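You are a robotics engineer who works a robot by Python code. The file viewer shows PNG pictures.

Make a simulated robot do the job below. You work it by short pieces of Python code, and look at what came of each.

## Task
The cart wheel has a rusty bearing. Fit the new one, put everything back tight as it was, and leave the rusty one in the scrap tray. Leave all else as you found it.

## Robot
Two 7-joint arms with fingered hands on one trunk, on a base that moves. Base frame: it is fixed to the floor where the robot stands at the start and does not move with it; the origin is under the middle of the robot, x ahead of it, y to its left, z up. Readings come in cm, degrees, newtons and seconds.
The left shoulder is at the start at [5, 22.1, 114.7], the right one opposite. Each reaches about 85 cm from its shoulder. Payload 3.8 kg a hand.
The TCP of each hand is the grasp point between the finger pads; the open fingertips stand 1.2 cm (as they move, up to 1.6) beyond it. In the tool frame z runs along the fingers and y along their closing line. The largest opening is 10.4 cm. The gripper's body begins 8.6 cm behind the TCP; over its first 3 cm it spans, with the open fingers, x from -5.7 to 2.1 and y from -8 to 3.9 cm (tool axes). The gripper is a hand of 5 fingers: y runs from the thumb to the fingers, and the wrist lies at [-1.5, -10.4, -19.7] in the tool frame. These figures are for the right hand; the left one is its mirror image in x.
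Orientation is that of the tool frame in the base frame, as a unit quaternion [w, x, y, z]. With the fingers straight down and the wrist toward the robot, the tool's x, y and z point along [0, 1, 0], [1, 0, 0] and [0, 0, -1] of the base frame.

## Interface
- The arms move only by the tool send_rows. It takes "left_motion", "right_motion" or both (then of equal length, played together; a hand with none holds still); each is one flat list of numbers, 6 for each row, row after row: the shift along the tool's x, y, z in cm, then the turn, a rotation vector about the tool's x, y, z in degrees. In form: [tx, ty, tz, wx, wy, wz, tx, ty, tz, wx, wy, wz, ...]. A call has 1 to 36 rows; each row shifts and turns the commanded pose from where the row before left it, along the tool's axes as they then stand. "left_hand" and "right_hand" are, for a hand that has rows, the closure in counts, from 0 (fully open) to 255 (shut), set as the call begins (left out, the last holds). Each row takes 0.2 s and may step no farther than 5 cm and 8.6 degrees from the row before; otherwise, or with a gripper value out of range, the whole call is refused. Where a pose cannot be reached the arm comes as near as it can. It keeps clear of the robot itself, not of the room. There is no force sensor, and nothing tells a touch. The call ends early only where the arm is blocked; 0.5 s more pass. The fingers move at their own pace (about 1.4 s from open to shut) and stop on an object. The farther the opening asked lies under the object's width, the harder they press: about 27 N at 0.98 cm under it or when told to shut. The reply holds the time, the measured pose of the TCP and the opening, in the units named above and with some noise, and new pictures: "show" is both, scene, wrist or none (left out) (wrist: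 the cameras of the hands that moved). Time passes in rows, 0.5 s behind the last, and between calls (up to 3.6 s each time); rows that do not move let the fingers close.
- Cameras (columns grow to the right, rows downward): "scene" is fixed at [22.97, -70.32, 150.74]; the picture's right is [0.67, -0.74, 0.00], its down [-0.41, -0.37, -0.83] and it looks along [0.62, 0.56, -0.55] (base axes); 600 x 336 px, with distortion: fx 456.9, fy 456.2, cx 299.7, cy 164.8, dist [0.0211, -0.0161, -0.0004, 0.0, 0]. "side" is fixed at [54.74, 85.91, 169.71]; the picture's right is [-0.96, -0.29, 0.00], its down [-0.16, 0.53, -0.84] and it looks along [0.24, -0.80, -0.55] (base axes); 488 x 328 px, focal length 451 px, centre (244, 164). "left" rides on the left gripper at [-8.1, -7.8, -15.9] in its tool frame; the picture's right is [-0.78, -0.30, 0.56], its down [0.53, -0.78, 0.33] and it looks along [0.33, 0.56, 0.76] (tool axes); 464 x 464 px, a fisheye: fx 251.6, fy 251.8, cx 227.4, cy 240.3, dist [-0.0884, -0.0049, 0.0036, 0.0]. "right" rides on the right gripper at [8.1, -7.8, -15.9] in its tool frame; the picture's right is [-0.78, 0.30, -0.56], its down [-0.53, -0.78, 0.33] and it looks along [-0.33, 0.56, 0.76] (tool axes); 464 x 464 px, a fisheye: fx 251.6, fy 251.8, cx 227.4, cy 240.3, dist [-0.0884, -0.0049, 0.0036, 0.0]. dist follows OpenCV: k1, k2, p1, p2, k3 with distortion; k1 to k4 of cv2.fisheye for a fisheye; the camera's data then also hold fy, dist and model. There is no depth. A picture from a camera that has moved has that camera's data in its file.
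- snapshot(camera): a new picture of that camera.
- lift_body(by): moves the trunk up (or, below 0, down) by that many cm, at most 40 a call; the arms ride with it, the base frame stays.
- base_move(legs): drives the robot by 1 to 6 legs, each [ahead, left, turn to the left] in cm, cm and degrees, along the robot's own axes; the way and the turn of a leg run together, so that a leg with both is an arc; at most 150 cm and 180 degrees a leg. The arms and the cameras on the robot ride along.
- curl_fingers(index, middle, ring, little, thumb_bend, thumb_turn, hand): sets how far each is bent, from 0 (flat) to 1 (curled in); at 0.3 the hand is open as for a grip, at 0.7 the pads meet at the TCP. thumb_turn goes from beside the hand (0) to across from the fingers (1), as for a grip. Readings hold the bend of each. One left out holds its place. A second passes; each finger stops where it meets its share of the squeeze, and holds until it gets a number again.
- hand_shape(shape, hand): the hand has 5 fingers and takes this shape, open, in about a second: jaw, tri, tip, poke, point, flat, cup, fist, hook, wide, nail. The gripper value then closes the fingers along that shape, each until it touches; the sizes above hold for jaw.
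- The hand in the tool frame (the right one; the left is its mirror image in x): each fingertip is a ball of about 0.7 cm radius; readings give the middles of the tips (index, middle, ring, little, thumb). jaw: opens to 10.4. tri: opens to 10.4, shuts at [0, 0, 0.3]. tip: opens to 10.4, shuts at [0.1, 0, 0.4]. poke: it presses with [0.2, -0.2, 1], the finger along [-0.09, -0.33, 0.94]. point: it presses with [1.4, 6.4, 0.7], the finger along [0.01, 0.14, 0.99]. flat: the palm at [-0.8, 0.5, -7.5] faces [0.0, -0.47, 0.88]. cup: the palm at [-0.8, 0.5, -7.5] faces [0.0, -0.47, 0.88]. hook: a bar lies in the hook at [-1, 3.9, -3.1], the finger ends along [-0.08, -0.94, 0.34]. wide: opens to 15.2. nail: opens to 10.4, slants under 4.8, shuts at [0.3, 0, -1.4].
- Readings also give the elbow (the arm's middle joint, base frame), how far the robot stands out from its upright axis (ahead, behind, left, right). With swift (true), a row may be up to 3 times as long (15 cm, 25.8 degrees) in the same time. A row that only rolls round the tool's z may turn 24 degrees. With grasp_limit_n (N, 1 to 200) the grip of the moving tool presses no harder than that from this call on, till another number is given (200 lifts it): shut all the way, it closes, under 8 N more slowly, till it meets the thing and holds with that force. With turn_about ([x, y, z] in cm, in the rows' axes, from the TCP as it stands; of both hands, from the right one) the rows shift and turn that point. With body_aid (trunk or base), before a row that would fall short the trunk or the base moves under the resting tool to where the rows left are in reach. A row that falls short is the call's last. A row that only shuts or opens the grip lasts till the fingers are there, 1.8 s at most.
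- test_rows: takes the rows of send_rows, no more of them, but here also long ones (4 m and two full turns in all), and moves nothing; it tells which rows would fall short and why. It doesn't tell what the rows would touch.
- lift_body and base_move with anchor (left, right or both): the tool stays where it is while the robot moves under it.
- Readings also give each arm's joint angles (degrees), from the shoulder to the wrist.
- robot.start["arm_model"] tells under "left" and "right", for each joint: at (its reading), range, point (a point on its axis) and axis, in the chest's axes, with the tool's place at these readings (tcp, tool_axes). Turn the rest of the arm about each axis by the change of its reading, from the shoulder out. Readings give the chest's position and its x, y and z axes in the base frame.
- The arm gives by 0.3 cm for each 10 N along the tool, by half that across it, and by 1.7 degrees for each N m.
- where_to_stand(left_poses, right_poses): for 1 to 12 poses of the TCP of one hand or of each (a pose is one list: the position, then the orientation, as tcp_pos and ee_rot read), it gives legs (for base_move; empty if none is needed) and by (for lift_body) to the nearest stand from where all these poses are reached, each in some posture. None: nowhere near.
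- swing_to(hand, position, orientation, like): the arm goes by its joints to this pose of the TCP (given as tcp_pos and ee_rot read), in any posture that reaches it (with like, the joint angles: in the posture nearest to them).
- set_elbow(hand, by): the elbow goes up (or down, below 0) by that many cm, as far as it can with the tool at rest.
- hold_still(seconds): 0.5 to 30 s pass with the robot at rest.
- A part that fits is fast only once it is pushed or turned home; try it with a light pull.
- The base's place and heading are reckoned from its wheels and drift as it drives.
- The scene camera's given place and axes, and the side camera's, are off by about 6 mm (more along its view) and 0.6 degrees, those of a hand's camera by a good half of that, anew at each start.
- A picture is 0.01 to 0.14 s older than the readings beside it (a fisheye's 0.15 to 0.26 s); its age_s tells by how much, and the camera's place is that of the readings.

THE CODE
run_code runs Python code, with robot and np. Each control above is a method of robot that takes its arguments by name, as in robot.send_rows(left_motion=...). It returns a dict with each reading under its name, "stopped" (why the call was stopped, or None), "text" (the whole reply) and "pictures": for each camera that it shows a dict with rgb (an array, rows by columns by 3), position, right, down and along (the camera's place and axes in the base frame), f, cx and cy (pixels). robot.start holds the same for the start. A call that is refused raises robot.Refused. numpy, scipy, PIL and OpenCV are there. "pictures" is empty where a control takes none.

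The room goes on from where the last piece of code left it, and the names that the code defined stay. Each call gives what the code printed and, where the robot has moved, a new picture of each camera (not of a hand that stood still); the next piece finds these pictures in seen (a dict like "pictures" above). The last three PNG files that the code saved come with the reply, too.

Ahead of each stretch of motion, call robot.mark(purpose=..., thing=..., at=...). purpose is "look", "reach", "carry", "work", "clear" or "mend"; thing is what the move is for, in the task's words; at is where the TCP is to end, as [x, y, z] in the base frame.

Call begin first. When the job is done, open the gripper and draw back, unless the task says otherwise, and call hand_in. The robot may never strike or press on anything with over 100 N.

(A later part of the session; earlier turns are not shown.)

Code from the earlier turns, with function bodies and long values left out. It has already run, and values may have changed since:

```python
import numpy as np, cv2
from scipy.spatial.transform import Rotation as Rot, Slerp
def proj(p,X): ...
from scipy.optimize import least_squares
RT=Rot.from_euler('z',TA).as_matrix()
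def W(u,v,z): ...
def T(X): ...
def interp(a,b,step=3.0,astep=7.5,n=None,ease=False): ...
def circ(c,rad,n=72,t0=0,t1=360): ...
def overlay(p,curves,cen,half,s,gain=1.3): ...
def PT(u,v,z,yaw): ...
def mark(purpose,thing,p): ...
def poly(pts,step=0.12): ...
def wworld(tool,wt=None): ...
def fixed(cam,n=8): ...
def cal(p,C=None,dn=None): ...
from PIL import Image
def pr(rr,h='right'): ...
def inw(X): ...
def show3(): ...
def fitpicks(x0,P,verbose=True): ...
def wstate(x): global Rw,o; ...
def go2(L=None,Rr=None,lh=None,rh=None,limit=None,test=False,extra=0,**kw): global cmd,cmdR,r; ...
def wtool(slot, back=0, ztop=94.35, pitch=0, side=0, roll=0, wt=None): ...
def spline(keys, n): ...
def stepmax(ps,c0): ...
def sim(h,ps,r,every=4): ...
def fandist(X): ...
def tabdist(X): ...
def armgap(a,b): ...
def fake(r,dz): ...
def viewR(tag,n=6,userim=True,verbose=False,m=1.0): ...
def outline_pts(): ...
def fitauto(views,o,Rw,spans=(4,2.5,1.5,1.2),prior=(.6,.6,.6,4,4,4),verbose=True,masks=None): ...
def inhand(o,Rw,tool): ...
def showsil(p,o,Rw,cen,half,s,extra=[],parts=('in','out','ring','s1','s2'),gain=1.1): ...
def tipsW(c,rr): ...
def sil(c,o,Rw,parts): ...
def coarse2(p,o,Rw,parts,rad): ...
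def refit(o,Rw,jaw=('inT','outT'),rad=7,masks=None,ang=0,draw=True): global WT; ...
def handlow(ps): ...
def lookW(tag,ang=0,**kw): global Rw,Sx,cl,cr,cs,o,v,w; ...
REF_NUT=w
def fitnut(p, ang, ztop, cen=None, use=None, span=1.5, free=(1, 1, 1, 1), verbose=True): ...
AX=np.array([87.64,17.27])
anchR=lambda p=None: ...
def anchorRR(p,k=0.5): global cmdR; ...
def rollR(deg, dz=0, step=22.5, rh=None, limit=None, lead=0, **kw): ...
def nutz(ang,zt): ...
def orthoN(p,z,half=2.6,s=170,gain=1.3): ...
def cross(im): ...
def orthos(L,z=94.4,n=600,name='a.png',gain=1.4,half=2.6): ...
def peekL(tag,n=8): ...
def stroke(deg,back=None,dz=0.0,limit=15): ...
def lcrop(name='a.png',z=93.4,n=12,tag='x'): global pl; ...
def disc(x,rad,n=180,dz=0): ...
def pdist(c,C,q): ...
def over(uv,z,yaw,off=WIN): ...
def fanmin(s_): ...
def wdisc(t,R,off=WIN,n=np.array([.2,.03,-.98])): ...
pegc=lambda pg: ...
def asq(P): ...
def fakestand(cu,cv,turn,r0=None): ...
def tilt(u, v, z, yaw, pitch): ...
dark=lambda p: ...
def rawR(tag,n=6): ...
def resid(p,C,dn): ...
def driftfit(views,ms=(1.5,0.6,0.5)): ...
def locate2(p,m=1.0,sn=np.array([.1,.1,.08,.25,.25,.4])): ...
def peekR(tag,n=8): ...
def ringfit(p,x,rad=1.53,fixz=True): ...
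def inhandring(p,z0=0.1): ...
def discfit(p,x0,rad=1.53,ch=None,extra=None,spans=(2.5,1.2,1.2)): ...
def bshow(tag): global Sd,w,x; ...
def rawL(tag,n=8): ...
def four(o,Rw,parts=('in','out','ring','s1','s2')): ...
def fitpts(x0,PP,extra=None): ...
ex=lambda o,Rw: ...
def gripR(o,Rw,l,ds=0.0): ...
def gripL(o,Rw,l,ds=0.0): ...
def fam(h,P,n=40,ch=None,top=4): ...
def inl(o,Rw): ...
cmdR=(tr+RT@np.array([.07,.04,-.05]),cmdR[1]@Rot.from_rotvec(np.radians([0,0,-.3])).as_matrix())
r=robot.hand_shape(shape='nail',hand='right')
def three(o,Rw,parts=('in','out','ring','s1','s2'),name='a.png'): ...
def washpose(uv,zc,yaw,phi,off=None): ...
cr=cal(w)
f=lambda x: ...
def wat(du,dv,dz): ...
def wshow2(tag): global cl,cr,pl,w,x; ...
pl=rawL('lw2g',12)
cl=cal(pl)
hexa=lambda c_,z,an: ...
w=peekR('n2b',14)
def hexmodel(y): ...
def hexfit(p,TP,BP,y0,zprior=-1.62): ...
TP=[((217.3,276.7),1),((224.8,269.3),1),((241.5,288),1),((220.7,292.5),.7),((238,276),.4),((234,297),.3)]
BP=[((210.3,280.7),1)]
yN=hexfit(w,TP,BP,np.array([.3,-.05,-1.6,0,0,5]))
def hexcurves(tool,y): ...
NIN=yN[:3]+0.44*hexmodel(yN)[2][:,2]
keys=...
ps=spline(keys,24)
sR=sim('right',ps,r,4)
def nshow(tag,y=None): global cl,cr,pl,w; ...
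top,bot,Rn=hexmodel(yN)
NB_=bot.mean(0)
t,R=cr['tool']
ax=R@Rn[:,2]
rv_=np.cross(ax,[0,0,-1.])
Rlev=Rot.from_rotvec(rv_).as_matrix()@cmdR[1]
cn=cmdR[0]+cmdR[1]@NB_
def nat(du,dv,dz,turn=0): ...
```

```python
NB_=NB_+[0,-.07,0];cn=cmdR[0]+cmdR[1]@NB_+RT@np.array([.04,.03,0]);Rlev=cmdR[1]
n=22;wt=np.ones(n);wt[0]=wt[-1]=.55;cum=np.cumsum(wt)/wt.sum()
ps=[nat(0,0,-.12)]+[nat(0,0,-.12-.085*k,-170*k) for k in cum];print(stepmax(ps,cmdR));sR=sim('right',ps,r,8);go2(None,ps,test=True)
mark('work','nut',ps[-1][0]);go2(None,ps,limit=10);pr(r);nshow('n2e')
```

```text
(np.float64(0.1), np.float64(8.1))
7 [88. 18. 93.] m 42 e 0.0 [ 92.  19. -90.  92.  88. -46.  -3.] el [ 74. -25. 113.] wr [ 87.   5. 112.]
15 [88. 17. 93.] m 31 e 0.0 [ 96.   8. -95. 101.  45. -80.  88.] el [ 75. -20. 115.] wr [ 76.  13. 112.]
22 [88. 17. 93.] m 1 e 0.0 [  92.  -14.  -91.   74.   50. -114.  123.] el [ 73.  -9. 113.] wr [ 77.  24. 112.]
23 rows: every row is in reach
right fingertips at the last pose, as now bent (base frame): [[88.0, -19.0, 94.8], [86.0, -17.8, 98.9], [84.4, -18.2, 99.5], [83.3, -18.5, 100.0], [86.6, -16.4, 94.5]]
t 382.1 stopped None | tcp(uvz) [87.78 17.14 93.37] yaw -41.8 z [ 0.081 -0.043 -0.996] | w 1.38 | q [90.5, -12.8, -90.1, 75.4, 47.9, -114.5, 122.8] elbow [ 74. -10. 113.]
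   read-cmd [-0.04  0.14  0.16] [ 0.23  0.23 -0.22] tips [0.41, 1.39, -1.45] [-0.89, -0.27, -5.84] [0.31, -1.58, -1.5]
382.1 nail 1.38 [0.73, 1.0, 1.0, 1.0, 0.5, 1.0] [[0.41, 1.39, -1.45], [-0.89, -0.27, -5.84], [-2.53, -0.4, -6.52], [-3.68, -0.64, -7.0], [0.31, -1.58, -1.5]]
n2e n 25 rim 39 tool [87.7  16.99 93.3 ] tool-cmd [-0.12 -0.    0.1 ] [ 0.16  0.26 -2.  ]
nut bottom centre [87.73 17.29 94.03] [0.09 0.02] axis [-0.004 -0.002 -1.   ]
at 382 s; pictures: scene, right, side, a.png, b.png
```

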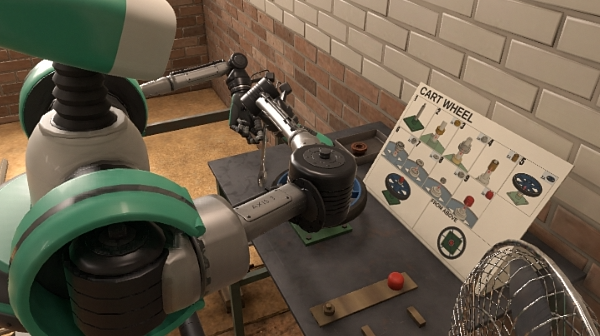

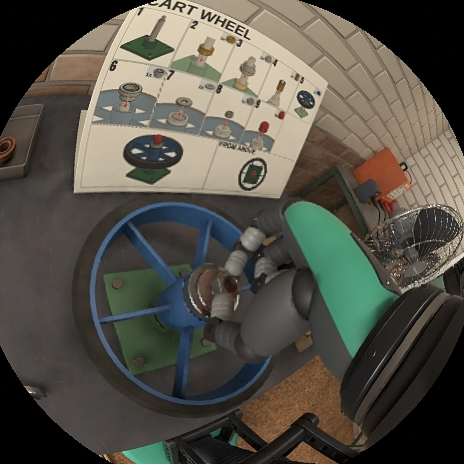

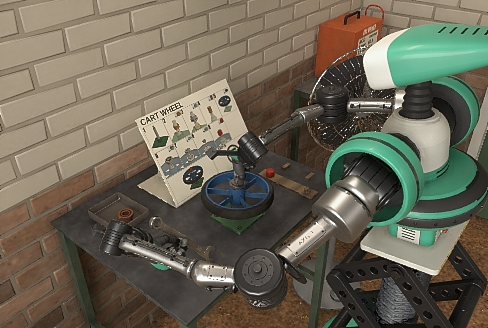

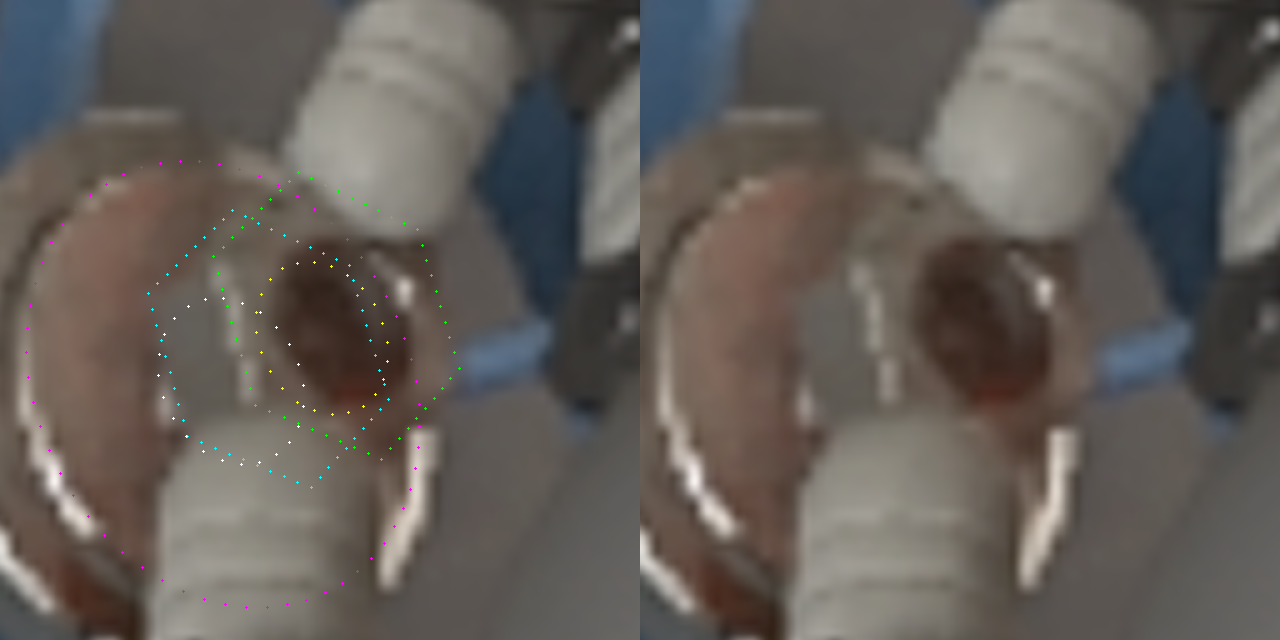

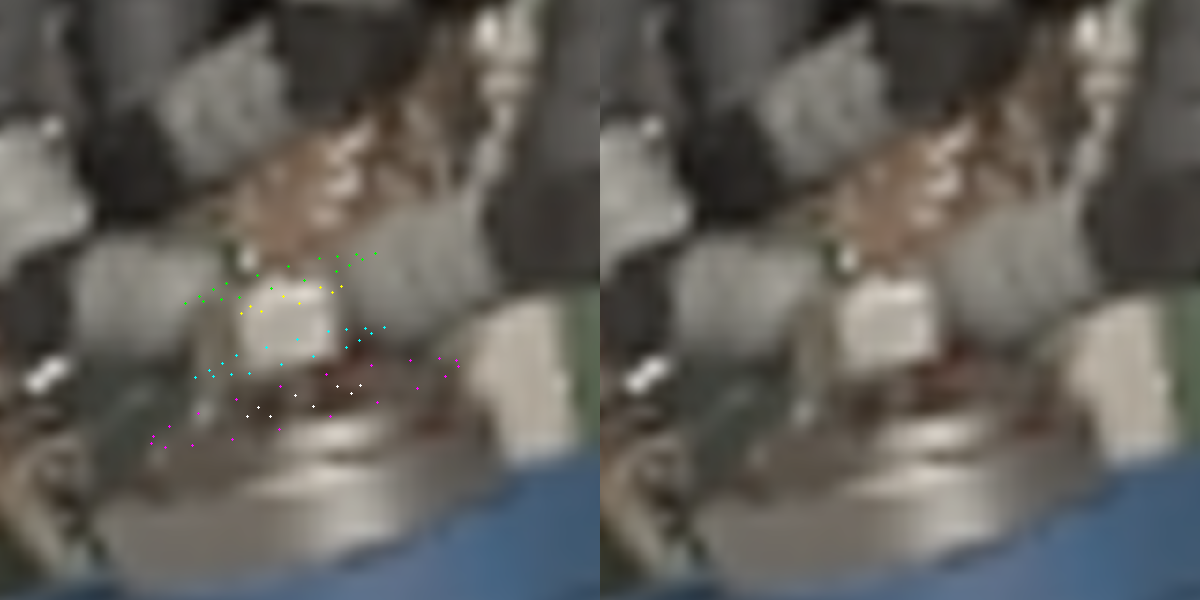

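```python
G=PT(AX[0]+.1,AX[1]+.08,94.85,-42)
go2(None,[cmdR,cmdR]+interp(cmdR,G,n=2),rh=165)
r=robot.hand_shape(shape='tri',hand='right')
w=peekR('n2f',12);c_,z_,a_=fitnut(w,-5,94.95,span=2.0);orthos([w],z_,n=600,name='a.png')
def nside(tag,ztop,ang,name='b.png'):
    global pl,cl
    pl=rawL('l'+tag,12);locate2(pl);cl=cal(pl);cv=[hexa(AX,ztop,ang),hexa(AX,ztop-.88,ang),circ(W(*AX,93.42),1.78,20)]
    Image.fromarray(np.hstack([overlay(pl,cv,W(*AX,94.3),20,15)[::-1,::-1],overlay(pl,[],W(*AX,94.3),20,15)[::-1,::-1]])).save(name)
nside('n2f',z_,a_)
```

```text
t 384.4 stopped None | tcp(uvz) [87.37 17.44 94.98] yaw -41.3 z [ 0.005 -0.001 -1.   ] | w 3.69 | q [94.9, -12.3, -89.4, 74.4, 56.4, -112.5, 122.0] elbow [ 74. -10. 114.]
   read-cmd [-0.37  0.09  0.13] [-0.27  0.15 -0.68] tips [0.22, 2.58, -1.35] [-0.89, -0.45, -4.68] [0.14, -2.66, -1.54]
n2f n 21 rim 37 tool [87.44 17.38 94.87] tool-cmd [-0.3   0.03  0.02] [-0.33 -0.08 -0.33]
nut [87.64 17.25] top 94.87 angle -6.3 res 0.26
at 385 s; pictures: scene, right, side, a.png, b.png
```

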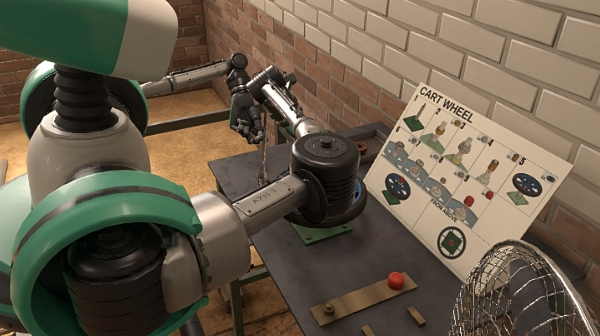

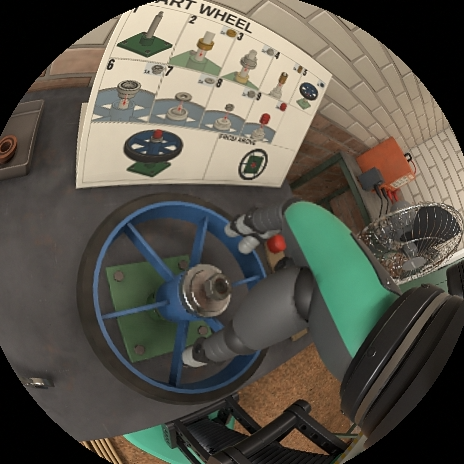

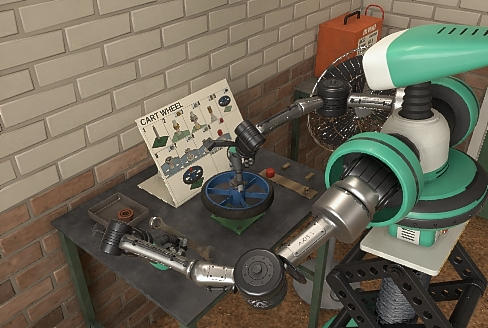

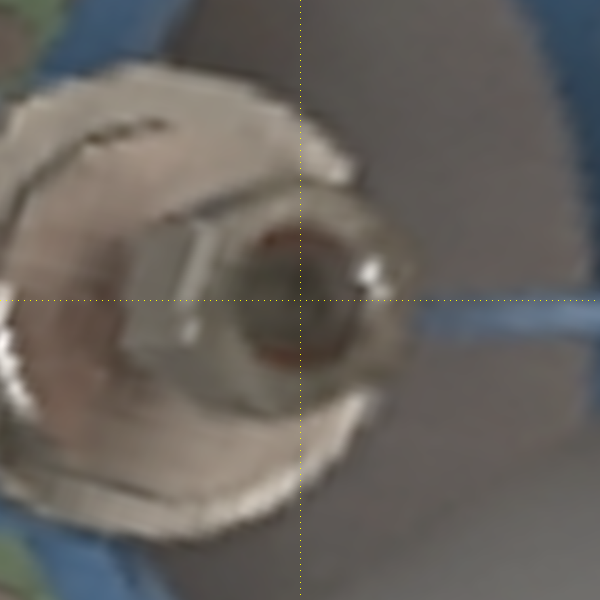

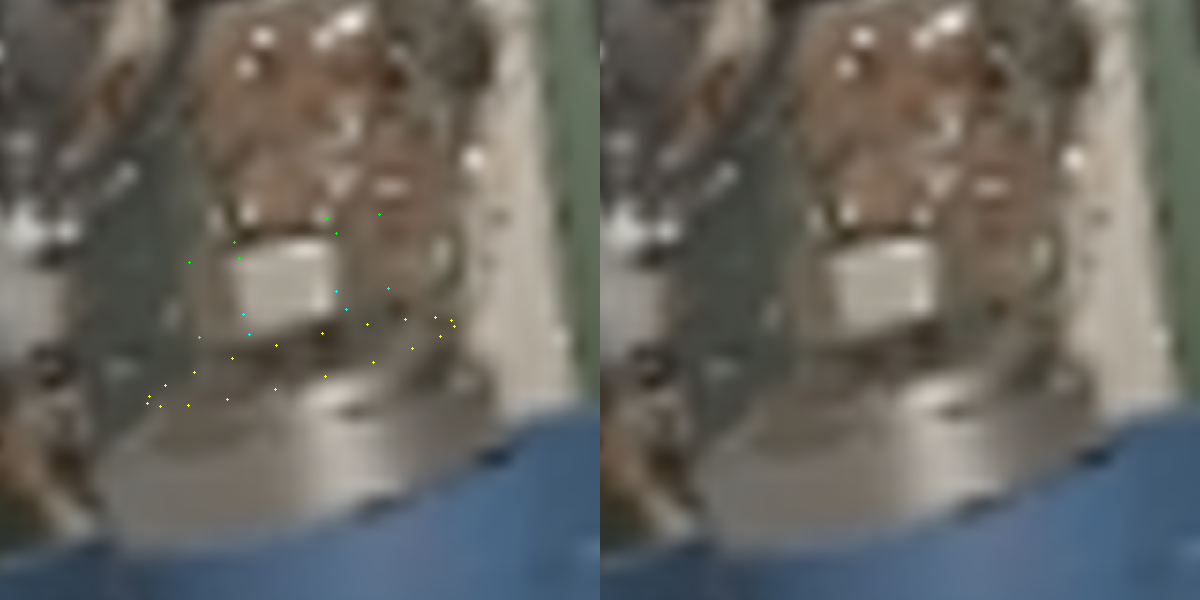

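```python
mark('work','nut',W(*AX,94.7))
n=9;wt=np.ones(n);wt[0]=wt[-1]=.5;cum=np.cumsum(wt)/wt.sum()*176
ps=[(cmdR[0],cmdR[1]@Rot.from_euler('z',-a_,degrees=True).as_matrix()) for a_ in cum];ps.append((W(87.76,17.34,94.76),ps[-1][1]))
go2(None,ps,rh=172)
for i in range(3):stroke(-180,180,-0.085 if i<2 else -0.05)
w=peekR('n2g',12);c_,z_,a_=fitnut(w,-7,94.62,span=2.0);orthos([w],z_,n=600,name='a.png');nside('n2g',z_,a_)
o,Rw=wworld(cl['tool']);S=fixed('scene',8);Sd=fixed('side',8);three(o,Rw,name='c.png');pr(r,'left')
```

```text
t 388.0 stopped None | tcp(uvz) [87.5  17.35 94.73] yaw 134.2 z [ 0.     0.003 -1.   ] | w 3.36 | q [91.8, -1.8, -82.9, 53.8, 117.6, -85.2, -79.6] elbow [ 75. -15. 114.]
   read-cmd [-0.26  0.01 -0.03] [-0.09 -0.11 -0.23] tips [0.87, 2.41, 0.37] [-0.87, 2.39, 0.4] [-0.05, -2.5, 0.34]
t 391.1 stopped None | tcp(uvz) [87.39 17.49 94.71] yaw -45.4 z [ 0.005  0.006 -1.   ] | w 1.1 | q [98.5, -13.2, -93.4, 72.4, 63.1, -110.3, 126.8] elbow [ 74.  -9. 116.]
   read-cmd [-0.37  0.15 -0.05] [ 0.03  0.45 -0.59] tips [0.92, 1.3, 0.44] [-0.93, 1.11, 0.3] [-0.01, -1.36, 0.33]
t 394.8 stopped None | tcp(uvz) [87.39 17.44 94.7 ] yaw 134.5 z [ 0.006  0.001 -1.   ] | w 3.37 | q [91.7, -1.9, -82.8, 54.1, 117.2, -85.1, -79.5] elbow [ 75. -15. 113.]
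   read-cmd [-0.37  0.1   0.02] [ 0.17 -0.29 -0.45] tips [0.89, 2.33, 0.38] [-0.95, 2.35, 0.26] [-0.04, -2.52, 0.3]
t 398.0 stopped None | tcp(uvz) [87.43 17.47 94.67] yaw -45.7 z [ 0.006  0.001 -1.   ] | w 0.95 | q [96.7, -13.4, -92.1, 72.1, 60.7, -111.3, 126.3] elbow [ 73.  -9. 116.]
   read-cmd [-0.33  0.13 -0.01] [-0.17  0.29 -0.34] tips [0.9, 1.25, 0.47] [-0.79, 1.17, 0.33] [-0.02, -1.38, 0.29]
t 401.8 stopped None | tcp(uvz) [87.36 17.46 94.68] yaw 134.3 z [ 0.     0.003 -1.   ] | w 3.38 | q [92.5, -1.9, -84.2, 54.0, 118.9, -84.6, -79.8] elbow [ 75. -15. 114.]
   read-cmd [-0.4   0.12  0.09] [-0.09 -0.11 -0.34] tips [0.79, 2.43, 0.44] [-0.9, 2.4, 0.41] [0.02, -2.46, 0.31]
t 405.0 stopped None | tcp(uvz) [87.73 17.69 94.6 ] yaw -46.0 z [ 0.007  0.002 -1.   ] | w 1.25 | q [98.5, -13.9, -93.7, 71.3, 63.0, -110.3, 127.1] elbow [ 73.  -9. 116.]
   read-cmd [-0.03  0.35  0.01] [-0.19  0.41  0.02] tips [0.9, 0.95, 0.32] [-0.85, 1.34, 0.28] [0.23, -1.4, 0.21]
t 408.6 stopped None | tcp(uvz) [87.52 17.43 94.51] yaw 134.1 z [-0.001  0.004 -1.   ] | w 3.45 | q [92.1, -1.8, -83.9, 53.8, 118.5, -84.6, -79.8] elbow [ 75. -15. 114.]
   read-cmd [-0.24  0.09 -0.03] [-0.21 -0.13 -0.12] tips [0.83, 2.48, 0.4] [-0.94, 2.41, 0.42] [-0.06, -2.51, 0.36]
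n2g n 1 rim 41 tool [87.65 17.11 94.48] tool-cmd [-0.11 -0.23 -0.06] [-0.21  0.04 -0.11]
nut [87.65 17.1 ] top 94.86 angle -17.5 res 0.13
408.6 tri 0.0 [0.67, 0.71, 1.0, 1.0, 0.77, 1.0] [[-1.17, 0.62, 0.45], [1.06, 0.36, 0.15], [2.39, -0.44, -6.57], [3.62, -0.58, -7.01], [0.15, 0.42, -0.07]]
at 409 s; pictures: scene, right, side, a.png, b.png, c.png
```

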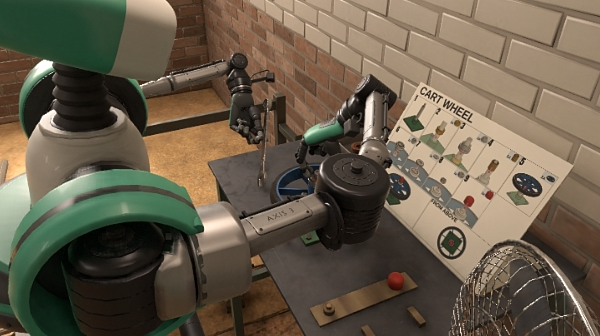

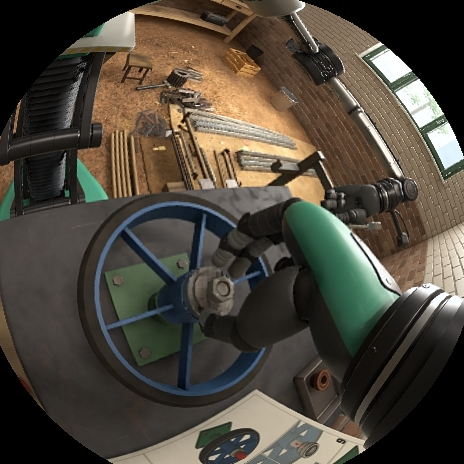

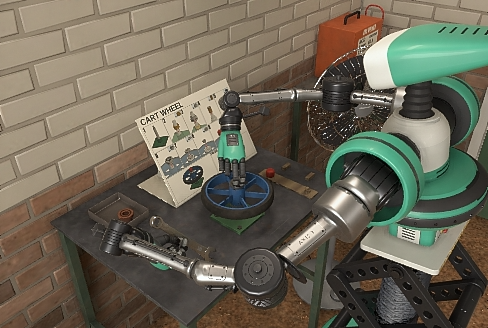

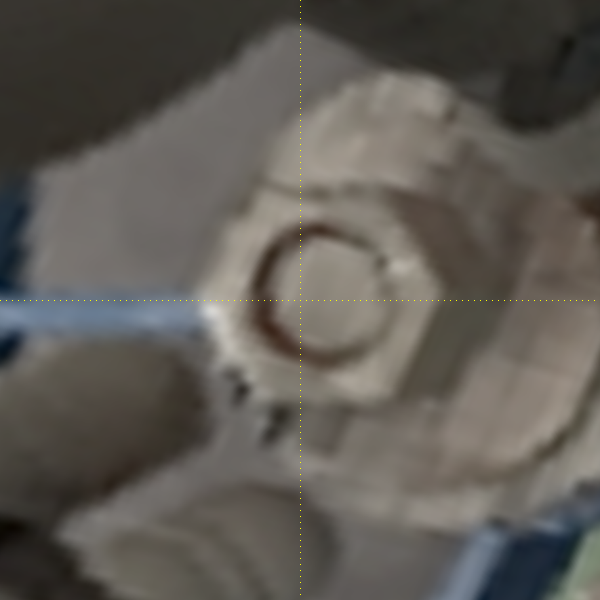

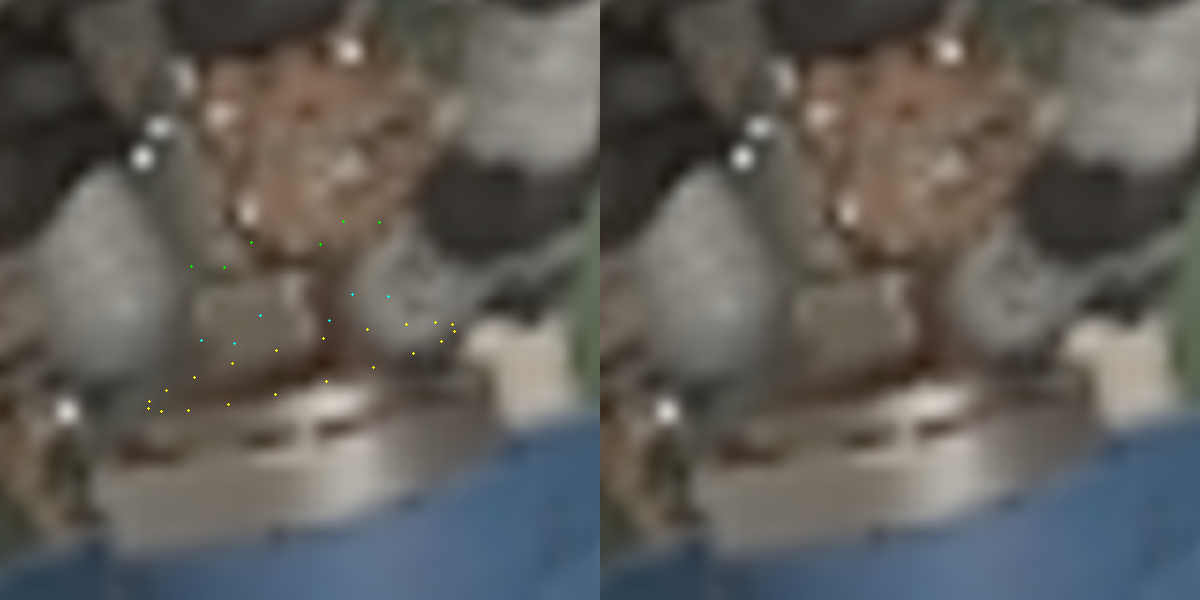

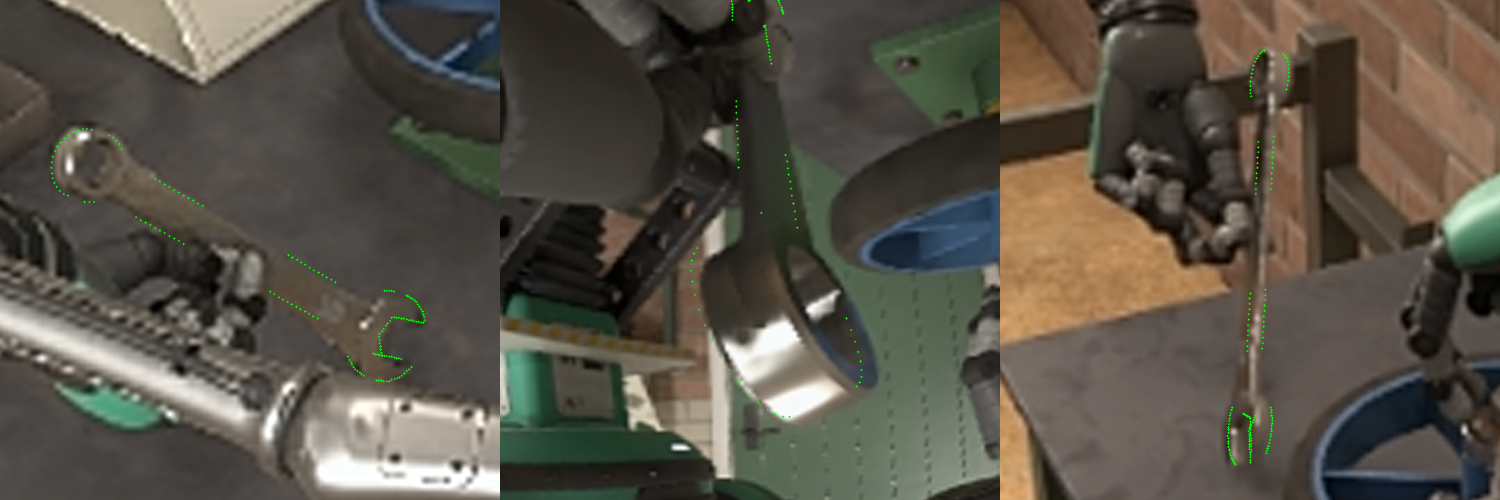

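```python
c_,z_,a_=fitnut(w,-27,94.6,span=2.5)
go2(None,[(W(87.8,17.34,94.6),cmdR[1])])
for i in range(2):stroke(-180,180,0.0)
w=peekR('n2h',12);c_,z_,a_=fitnut(w,-27,94.45,span=2.5);orthos([w],94.45,n=600,name='a.png');nside('n2h',94.45,a_)
```

```text
nut [87.68 17.24] top 94.67 angle -26.4 res 0.18
t 409.2 stopped None | tcp(uvz) [87.65 17.51 94.55] yaw 134.6 z [-0. -0. -1.] | w 3.45 | q [92.2, -2.3, -83.8, 52.9, 118.5, -85.2, -80.4] elbow [ 75. -15. 113.]
   read-cmd [-0.15  0.17 -0.05] [-0.    0.02 -0.57] tips [0.83, 2.48, 0.4] [-0.94, 2.41, 0.42] [-0.06, -2.51, 0.36]
t 412.8 stopped None | tcp(uvz) [87.75 17.56 94.47] yaw -46.0 z [ 0.002 -0.001 -1.   ] | w 1.22 | q [100.2, -14.0, -94.6, 71.3, 65.1, -109.8, 127.2] elbow [ 74.  -9. 117.]
   read-cmd [-0.05  0.22 -0.13] [-0.13  0.07  0.02] tips [0.9, 0.93, 0.39] [-0.88, 1.18, 0.46] [0.12, -1.5, 0.23]
t 416.6 stopped None | tcp(uvz) [87.48 17.47 94.6 ] yaw 134.3 z [ 0.004  0.    -1.   ] | w 3.38 | q [92.1, -1.6, -82.9, 54.7, 117.5, -85.1, -79.1] elbow [ 75. -15. 113.]
   read-cmd [-0.32  0.13 -0.  ] [ 0.15 -0.18 -0.34] tips [0.83, 2.42, 0.4] [-0.97, 2.46, 0.43] [0.03, -2.51, 0.3]
t 419.8 stopped None | tcp(uvz) [87.9  17.72 94.63] yaw -45.7 z [ 0.005  0.003 -1.   ] | w 1.08 | q [99.8, -13.9, -94.6, 71.2, 64.6, -109.3, 127.0] elbow [ 73.  -9. 116.]
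   read-cmd [0.1  0.38 0.03] [-0.06  0.32 -0.34] tips [0.75, 0.86, 0.43] [-0.97, 1.27, 0.38] [0.18, -1.41, 0.19]
t 423.6 stopped None | tcp(uvz) [87.72 17.43 94.82] yaw 134.3 z [ 0.001  0.005 -1.   ] | w 3.27 | q [91.8, -1.8, -82.4, 54.1, 117.2, -85.4, -79.4] elbow [ 75. -15. 113.]
   read-cmd [-0.08  0.09  0.22] [-0.19 -0.25 -0.34] tips [0.79, 2.4, 0.36] [-0.95, 2.38, 0.42] [-0.03, -2.47, 0.28]
n2h n 1 rim 41 tool [87.63 17.1  94.62] tool-cmd [-0.17 -0.24  0.02] [-0.31 -0.04 -0.37]
nut [87.71 17.06] top 94.83 angle -26.6 res 0.21
at 424 s; pictures: scene, side, a.png, b.png
```

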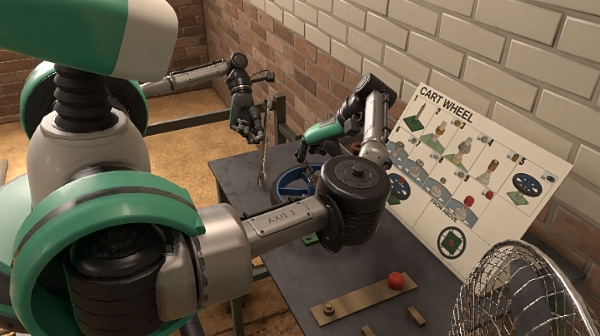

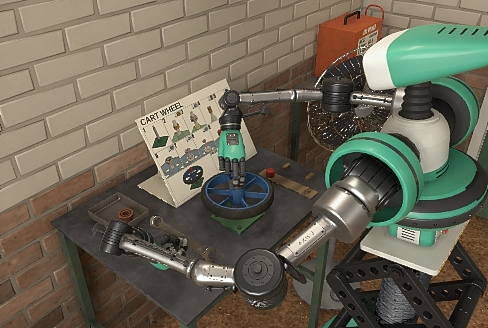

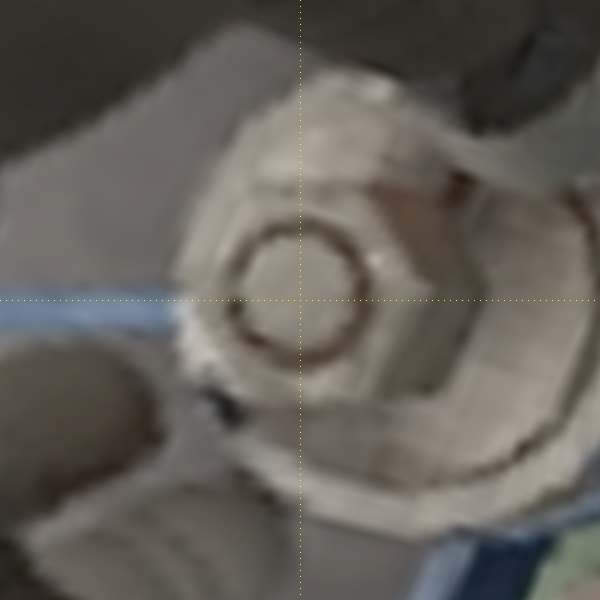

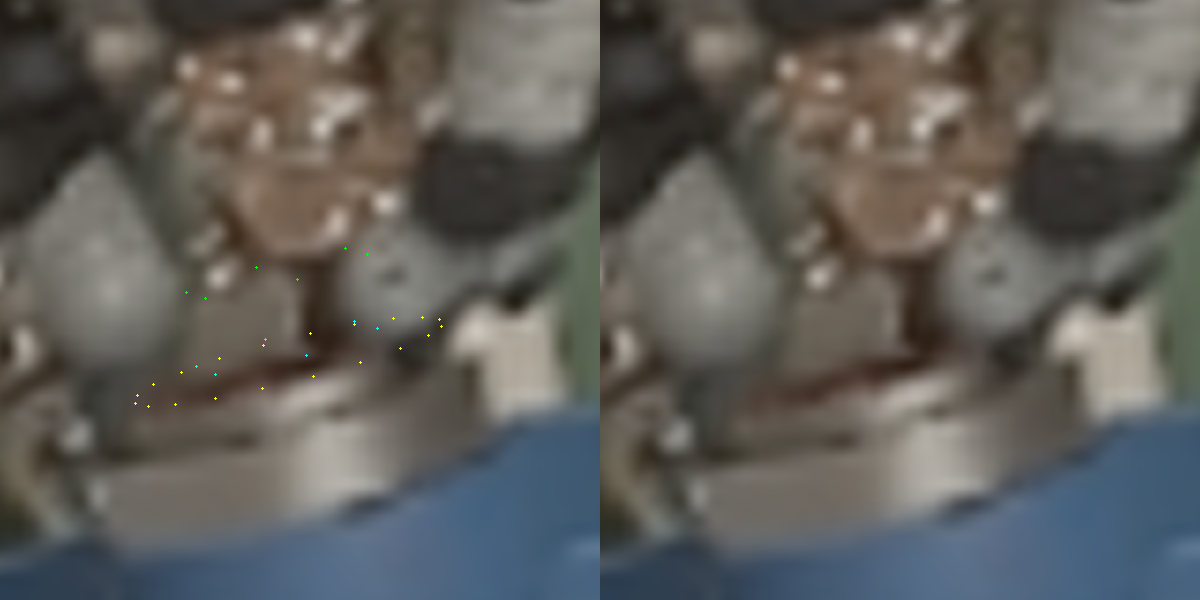

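```python
rollR(-180,rh=255,lead=1,limit=15);pr(r)
w=peekR('n2i',12);c_,z_,a_=fitnut(w,-27,94.42,span=2.5,free=(0,0,1,1));orthos([w,REF_NUT if isinstance(REF_NUT,dict) else REF_NUT[0]],94.4,n=600,name='a.png');nside('n2i',94.4,a_)
```

```text
t 426.9 stopped None | tcp(uvz) [87.71 17.62 94.57] yaw -46.1 z [ 0.003  0.002 -1.   ] | w 0.97 | q [99.1, -13.9, -94.4, 71.1, 64.2, -109.8, 127.1] elbow [ 73.  -9. 117.]
   read-cmd [-0.09  0.28 -0.03] [-0.04  0.2   0.13] tips [0.91, 0.8, 0.36] [-0.82, 1.16, 0.41] [0.21, -1.44, 0.38]
426.9 tri 0.97 [0.68, 0.66, 1.0, 1.0, 0.64, 1.0] [[0.91, 0.8, 0.36], [-0.82, 1.16, 0.41], [-2.5, -0.56, -6.61], [-3.72, -0.4, -7.04], [0.21, -1.44, 0.38]]
n2i n 20 rim 36 tool [87.81 17.37 94.56] tool-cmd [ 0.01  0.03 -0.04] [-0.3   0.18 -0.74]
nut [87.64 17.27] top 94.36 angle -37.7 res 0.28
at 427 s; pictures: scene, right, side, a.png, b.png
```

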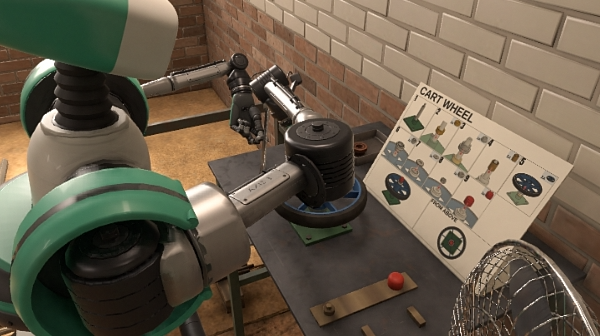

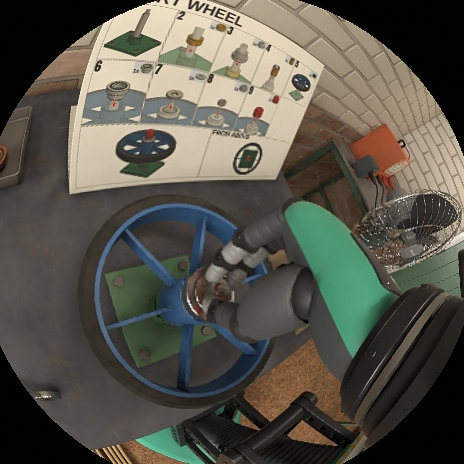

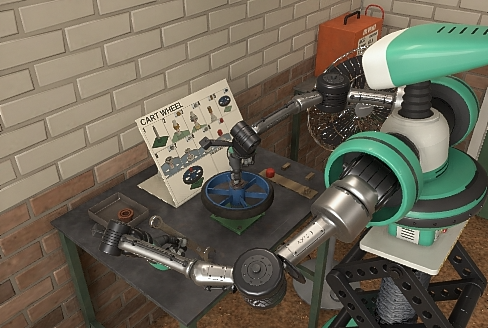

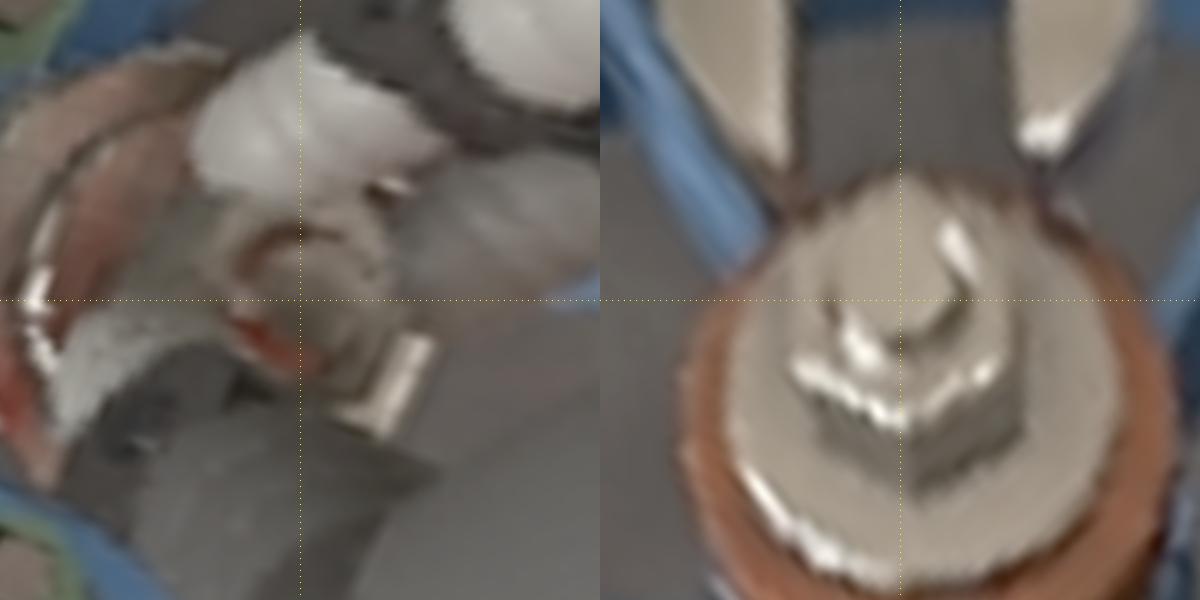

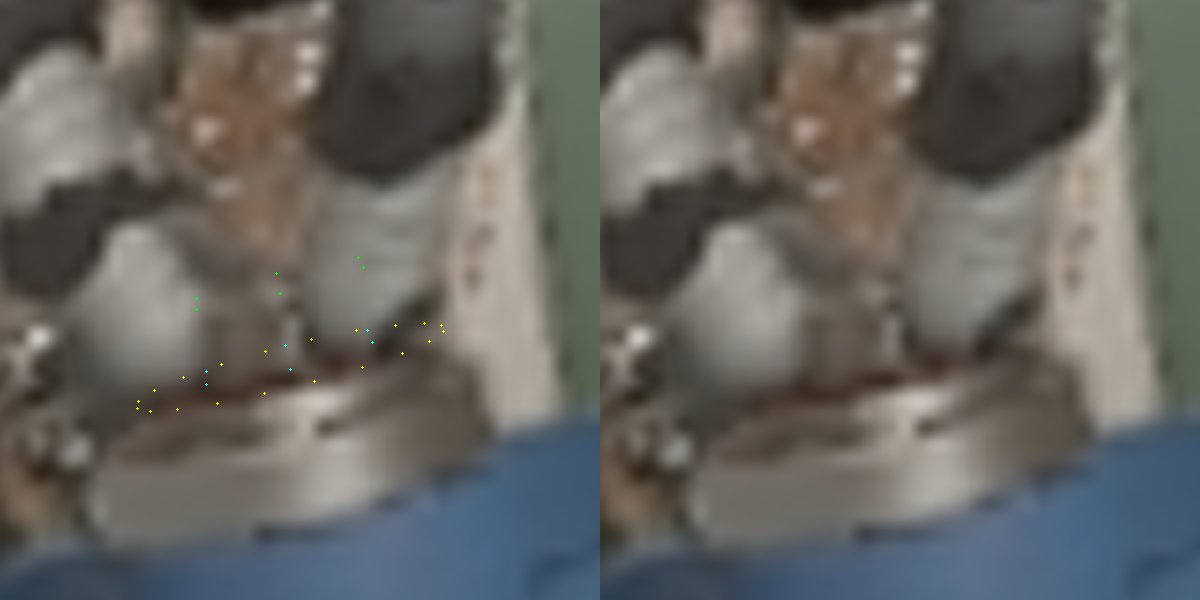

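```python
n=7;wt=np.ones(n);wt[0]=wt[-1]=.5;cum=np.cumsum(wt)/wt.sum()*120
go2(None,[cmdR]+[(cmdR[0],cmdR[1]@Rot.from_euler('z',-a_,degrees=True).as_matrix()) for a_ in cum],rh=172)
w=peekR('n2j',14);wj=w;c_,z_,a_=fitnut(w,-27,94.42,span=2.0,free=(0,0,1,1));orthos([w,REF_NUT if isinstance(REF_NUT,dict) else REF_NUT[0]],94.4,n=600,name='a.png');nside('n2j',94.4,a_)
```

```text
t 430.1 stopped None | tcp(uvz) [87.61 17.37 94.49] yaw 74.7 z [ 0.002 -0.    -1.   ] | w 3.37 | q [94.7, 16.8, -89.3, 91.3, 87.3, -52.8, 0.0] elbow [ 75. -24. 114.]
   read-cmd [-0.19  0.03 -0.11] [-0.02 -0.09 -0.74] tips [0.92, 2.44, 0.4] [-0.98, 2.33, 0.43] [0.05, -2.46, 0.31]
n2j n 5 rim 39 tool [87.67 17.12 94.56] tool-cmd [-0.13 -0.22 -0.04] [-0.33 -0.44  0.3 ]
nut [87.64 17.27] top 94.35 angle -34.3 res 0.38
at 430 s; pictures: scene, right, side, a.png, b.png
```

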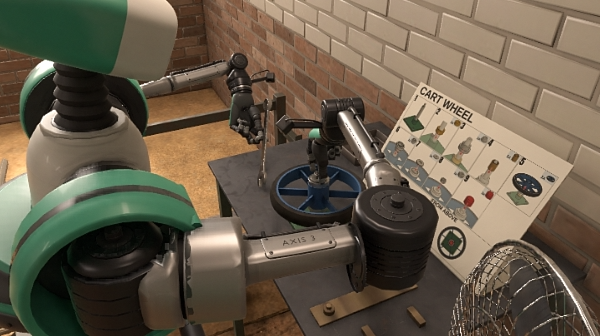

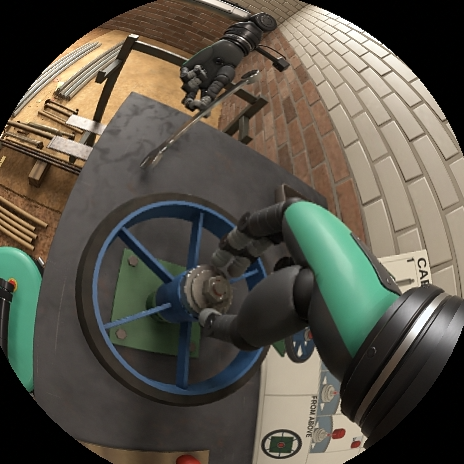

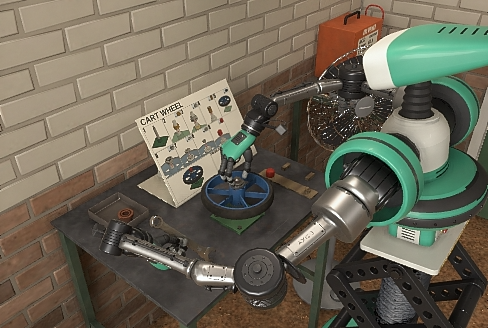

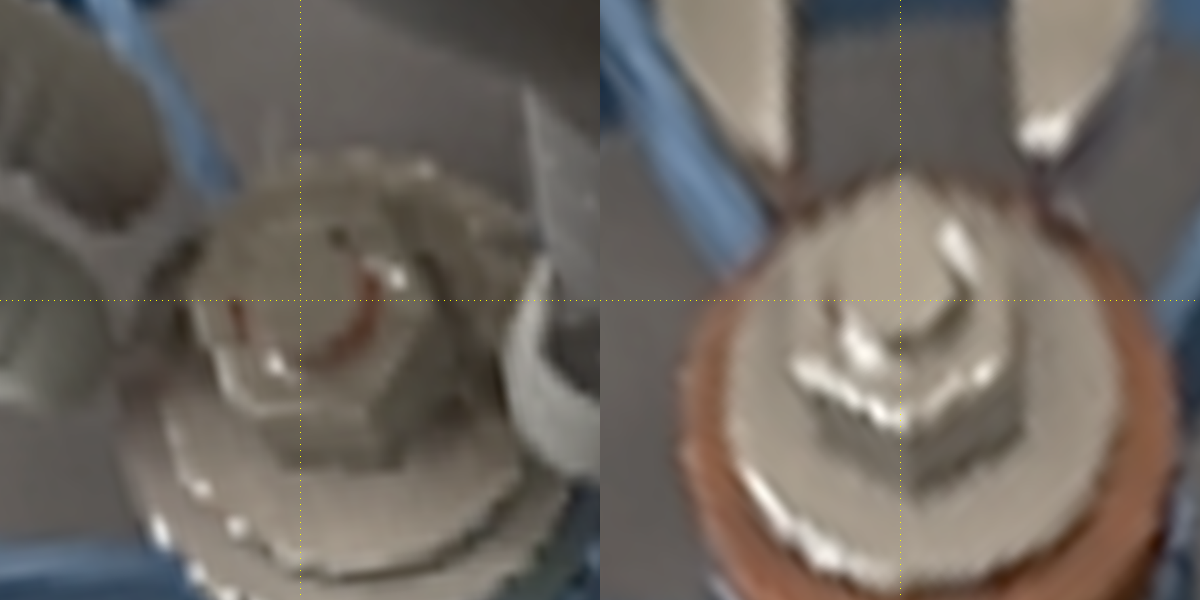

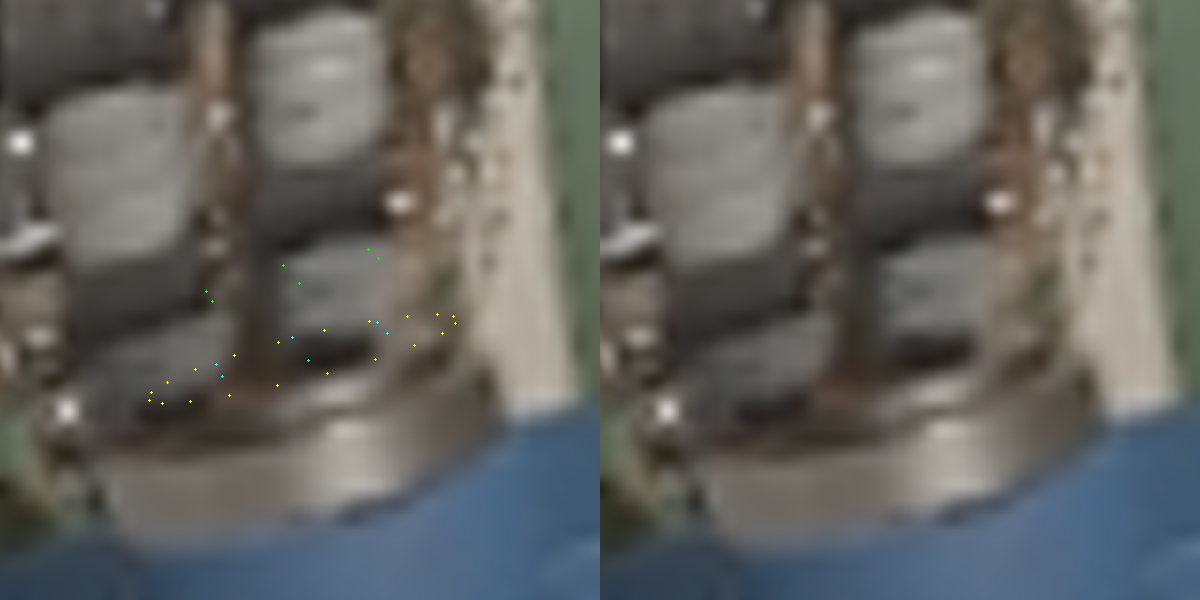

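```python
rollR(-60,rh=255,lead=2,limit=15);pr(r)
w=peekR('n2k',14);orthos([wj,w],94.4,n=600,name='a.png');nside('n2k',94.4,-30)
```

```text
t 432.4 stopped None | tcp(uvz) [87.6  17.43 94.6 ] yaw 14.4 z [ 0.005  0.002 -1.   ] | w 1.18 | q [101.5, 7.7, -96.2, 98.6, 56.0, -76.7, 82.9] elbow [ 75. -20. 118.]
   read-cmd [-0.2   0.09 -0.  ] [-0.3   0.02 -0.36] tips [0.85, 1.24, 0.38] [-0.83, 1.32, 0.38] [0.08, -1.31, 0.27]
432.4 tri 1.18 [0.66, 0.66, 1.0, 1.0, 0.65, 1.0] [[0.85, 1.24, 0.38], [-0.83, 1.32, 0.38], [-2.5, -0.56, -6.44], [-3.69, -0.58, -6.91], [0.08, -1.31, 0.27]]
n2k n 23 rim 45 tool [87.61 17.28 94.56] tool-cmd [-0.19 -0.06 -0.04] [-0.38  0.   -1.05]
at 432 s; pictures: scene, right, side, a.png, b.png
```

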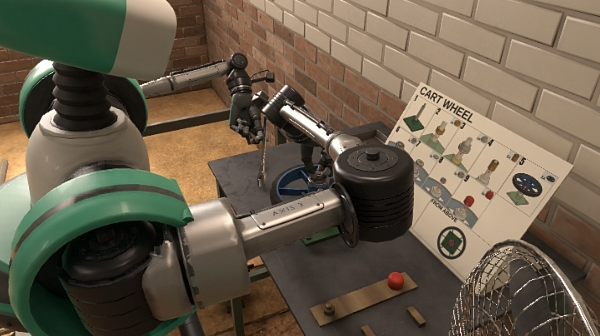

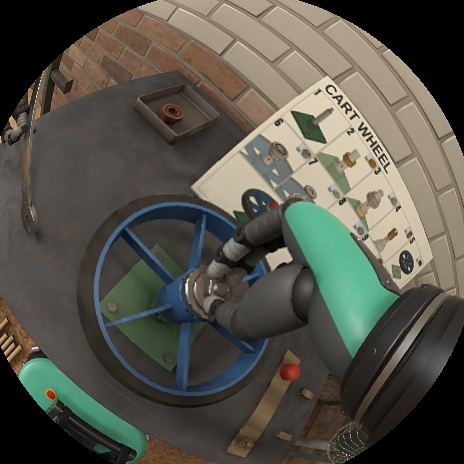

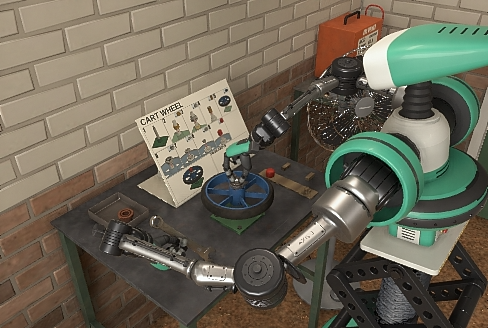

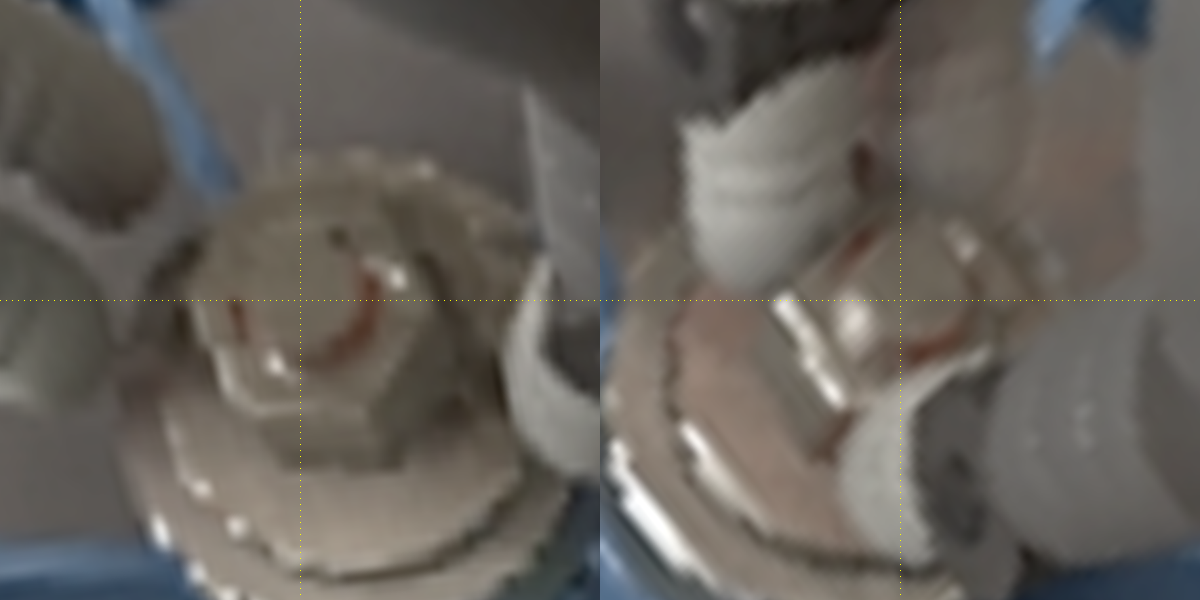

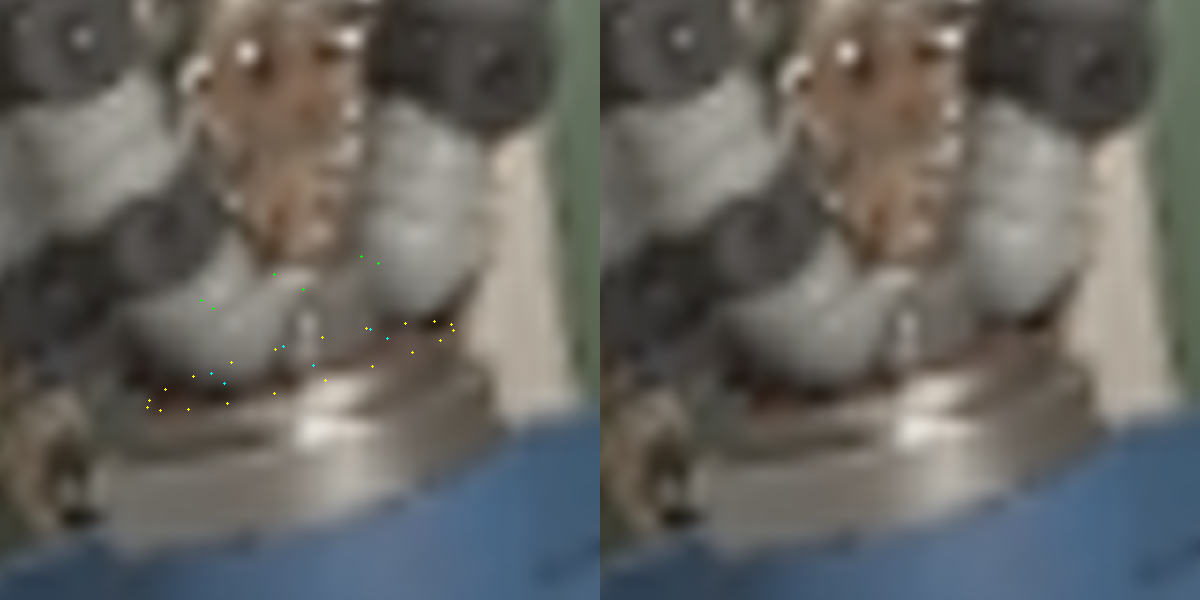

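```python
wk=w;rollR(-30);pr(r)
w=peekR('n2l',14);orthos([wk,w],94.4,n=600,name='a.png');nside('n2l',94.4,0)
```

```text
t 433.4 stopped None | tcp(uvz) [87.63 17.48 94.62] yaw -15.8 z [ 0.004  0.004 -1.   ] | w 1.19 | q [99.8, -2.7, -94.5, 88.7, 57.0, -96.3, 106.8] elbow [ 75. -14. 117.]
   read-cmd [-0.17  0.14  0.02] [-0.14  0.29 -0.25] tips [0.85, 1.2, 0.43] [-0.88, 1.26, 0.4] [0.08, -1.31, 0.27]
433.4 tri 1.19 [0.66, 0.66, 1.0, 1.0, 0.65, 1.0] [[0.85, 1.2, 0.43], [-0.88, 1.26, 0.4], [-2.55, -0.51, -6.58], [-3.68, -0.49, -7.0], [0.08, -1.31, 0.27]]
n2l n 24 rim 45 tool [87.63 17.35 94.55] tool-cmd [-0.17  0.01 -0.05] [-0.05  0.22 -3.03]
at 433 s; pictures: scene, right, side, a.png, b.png
```

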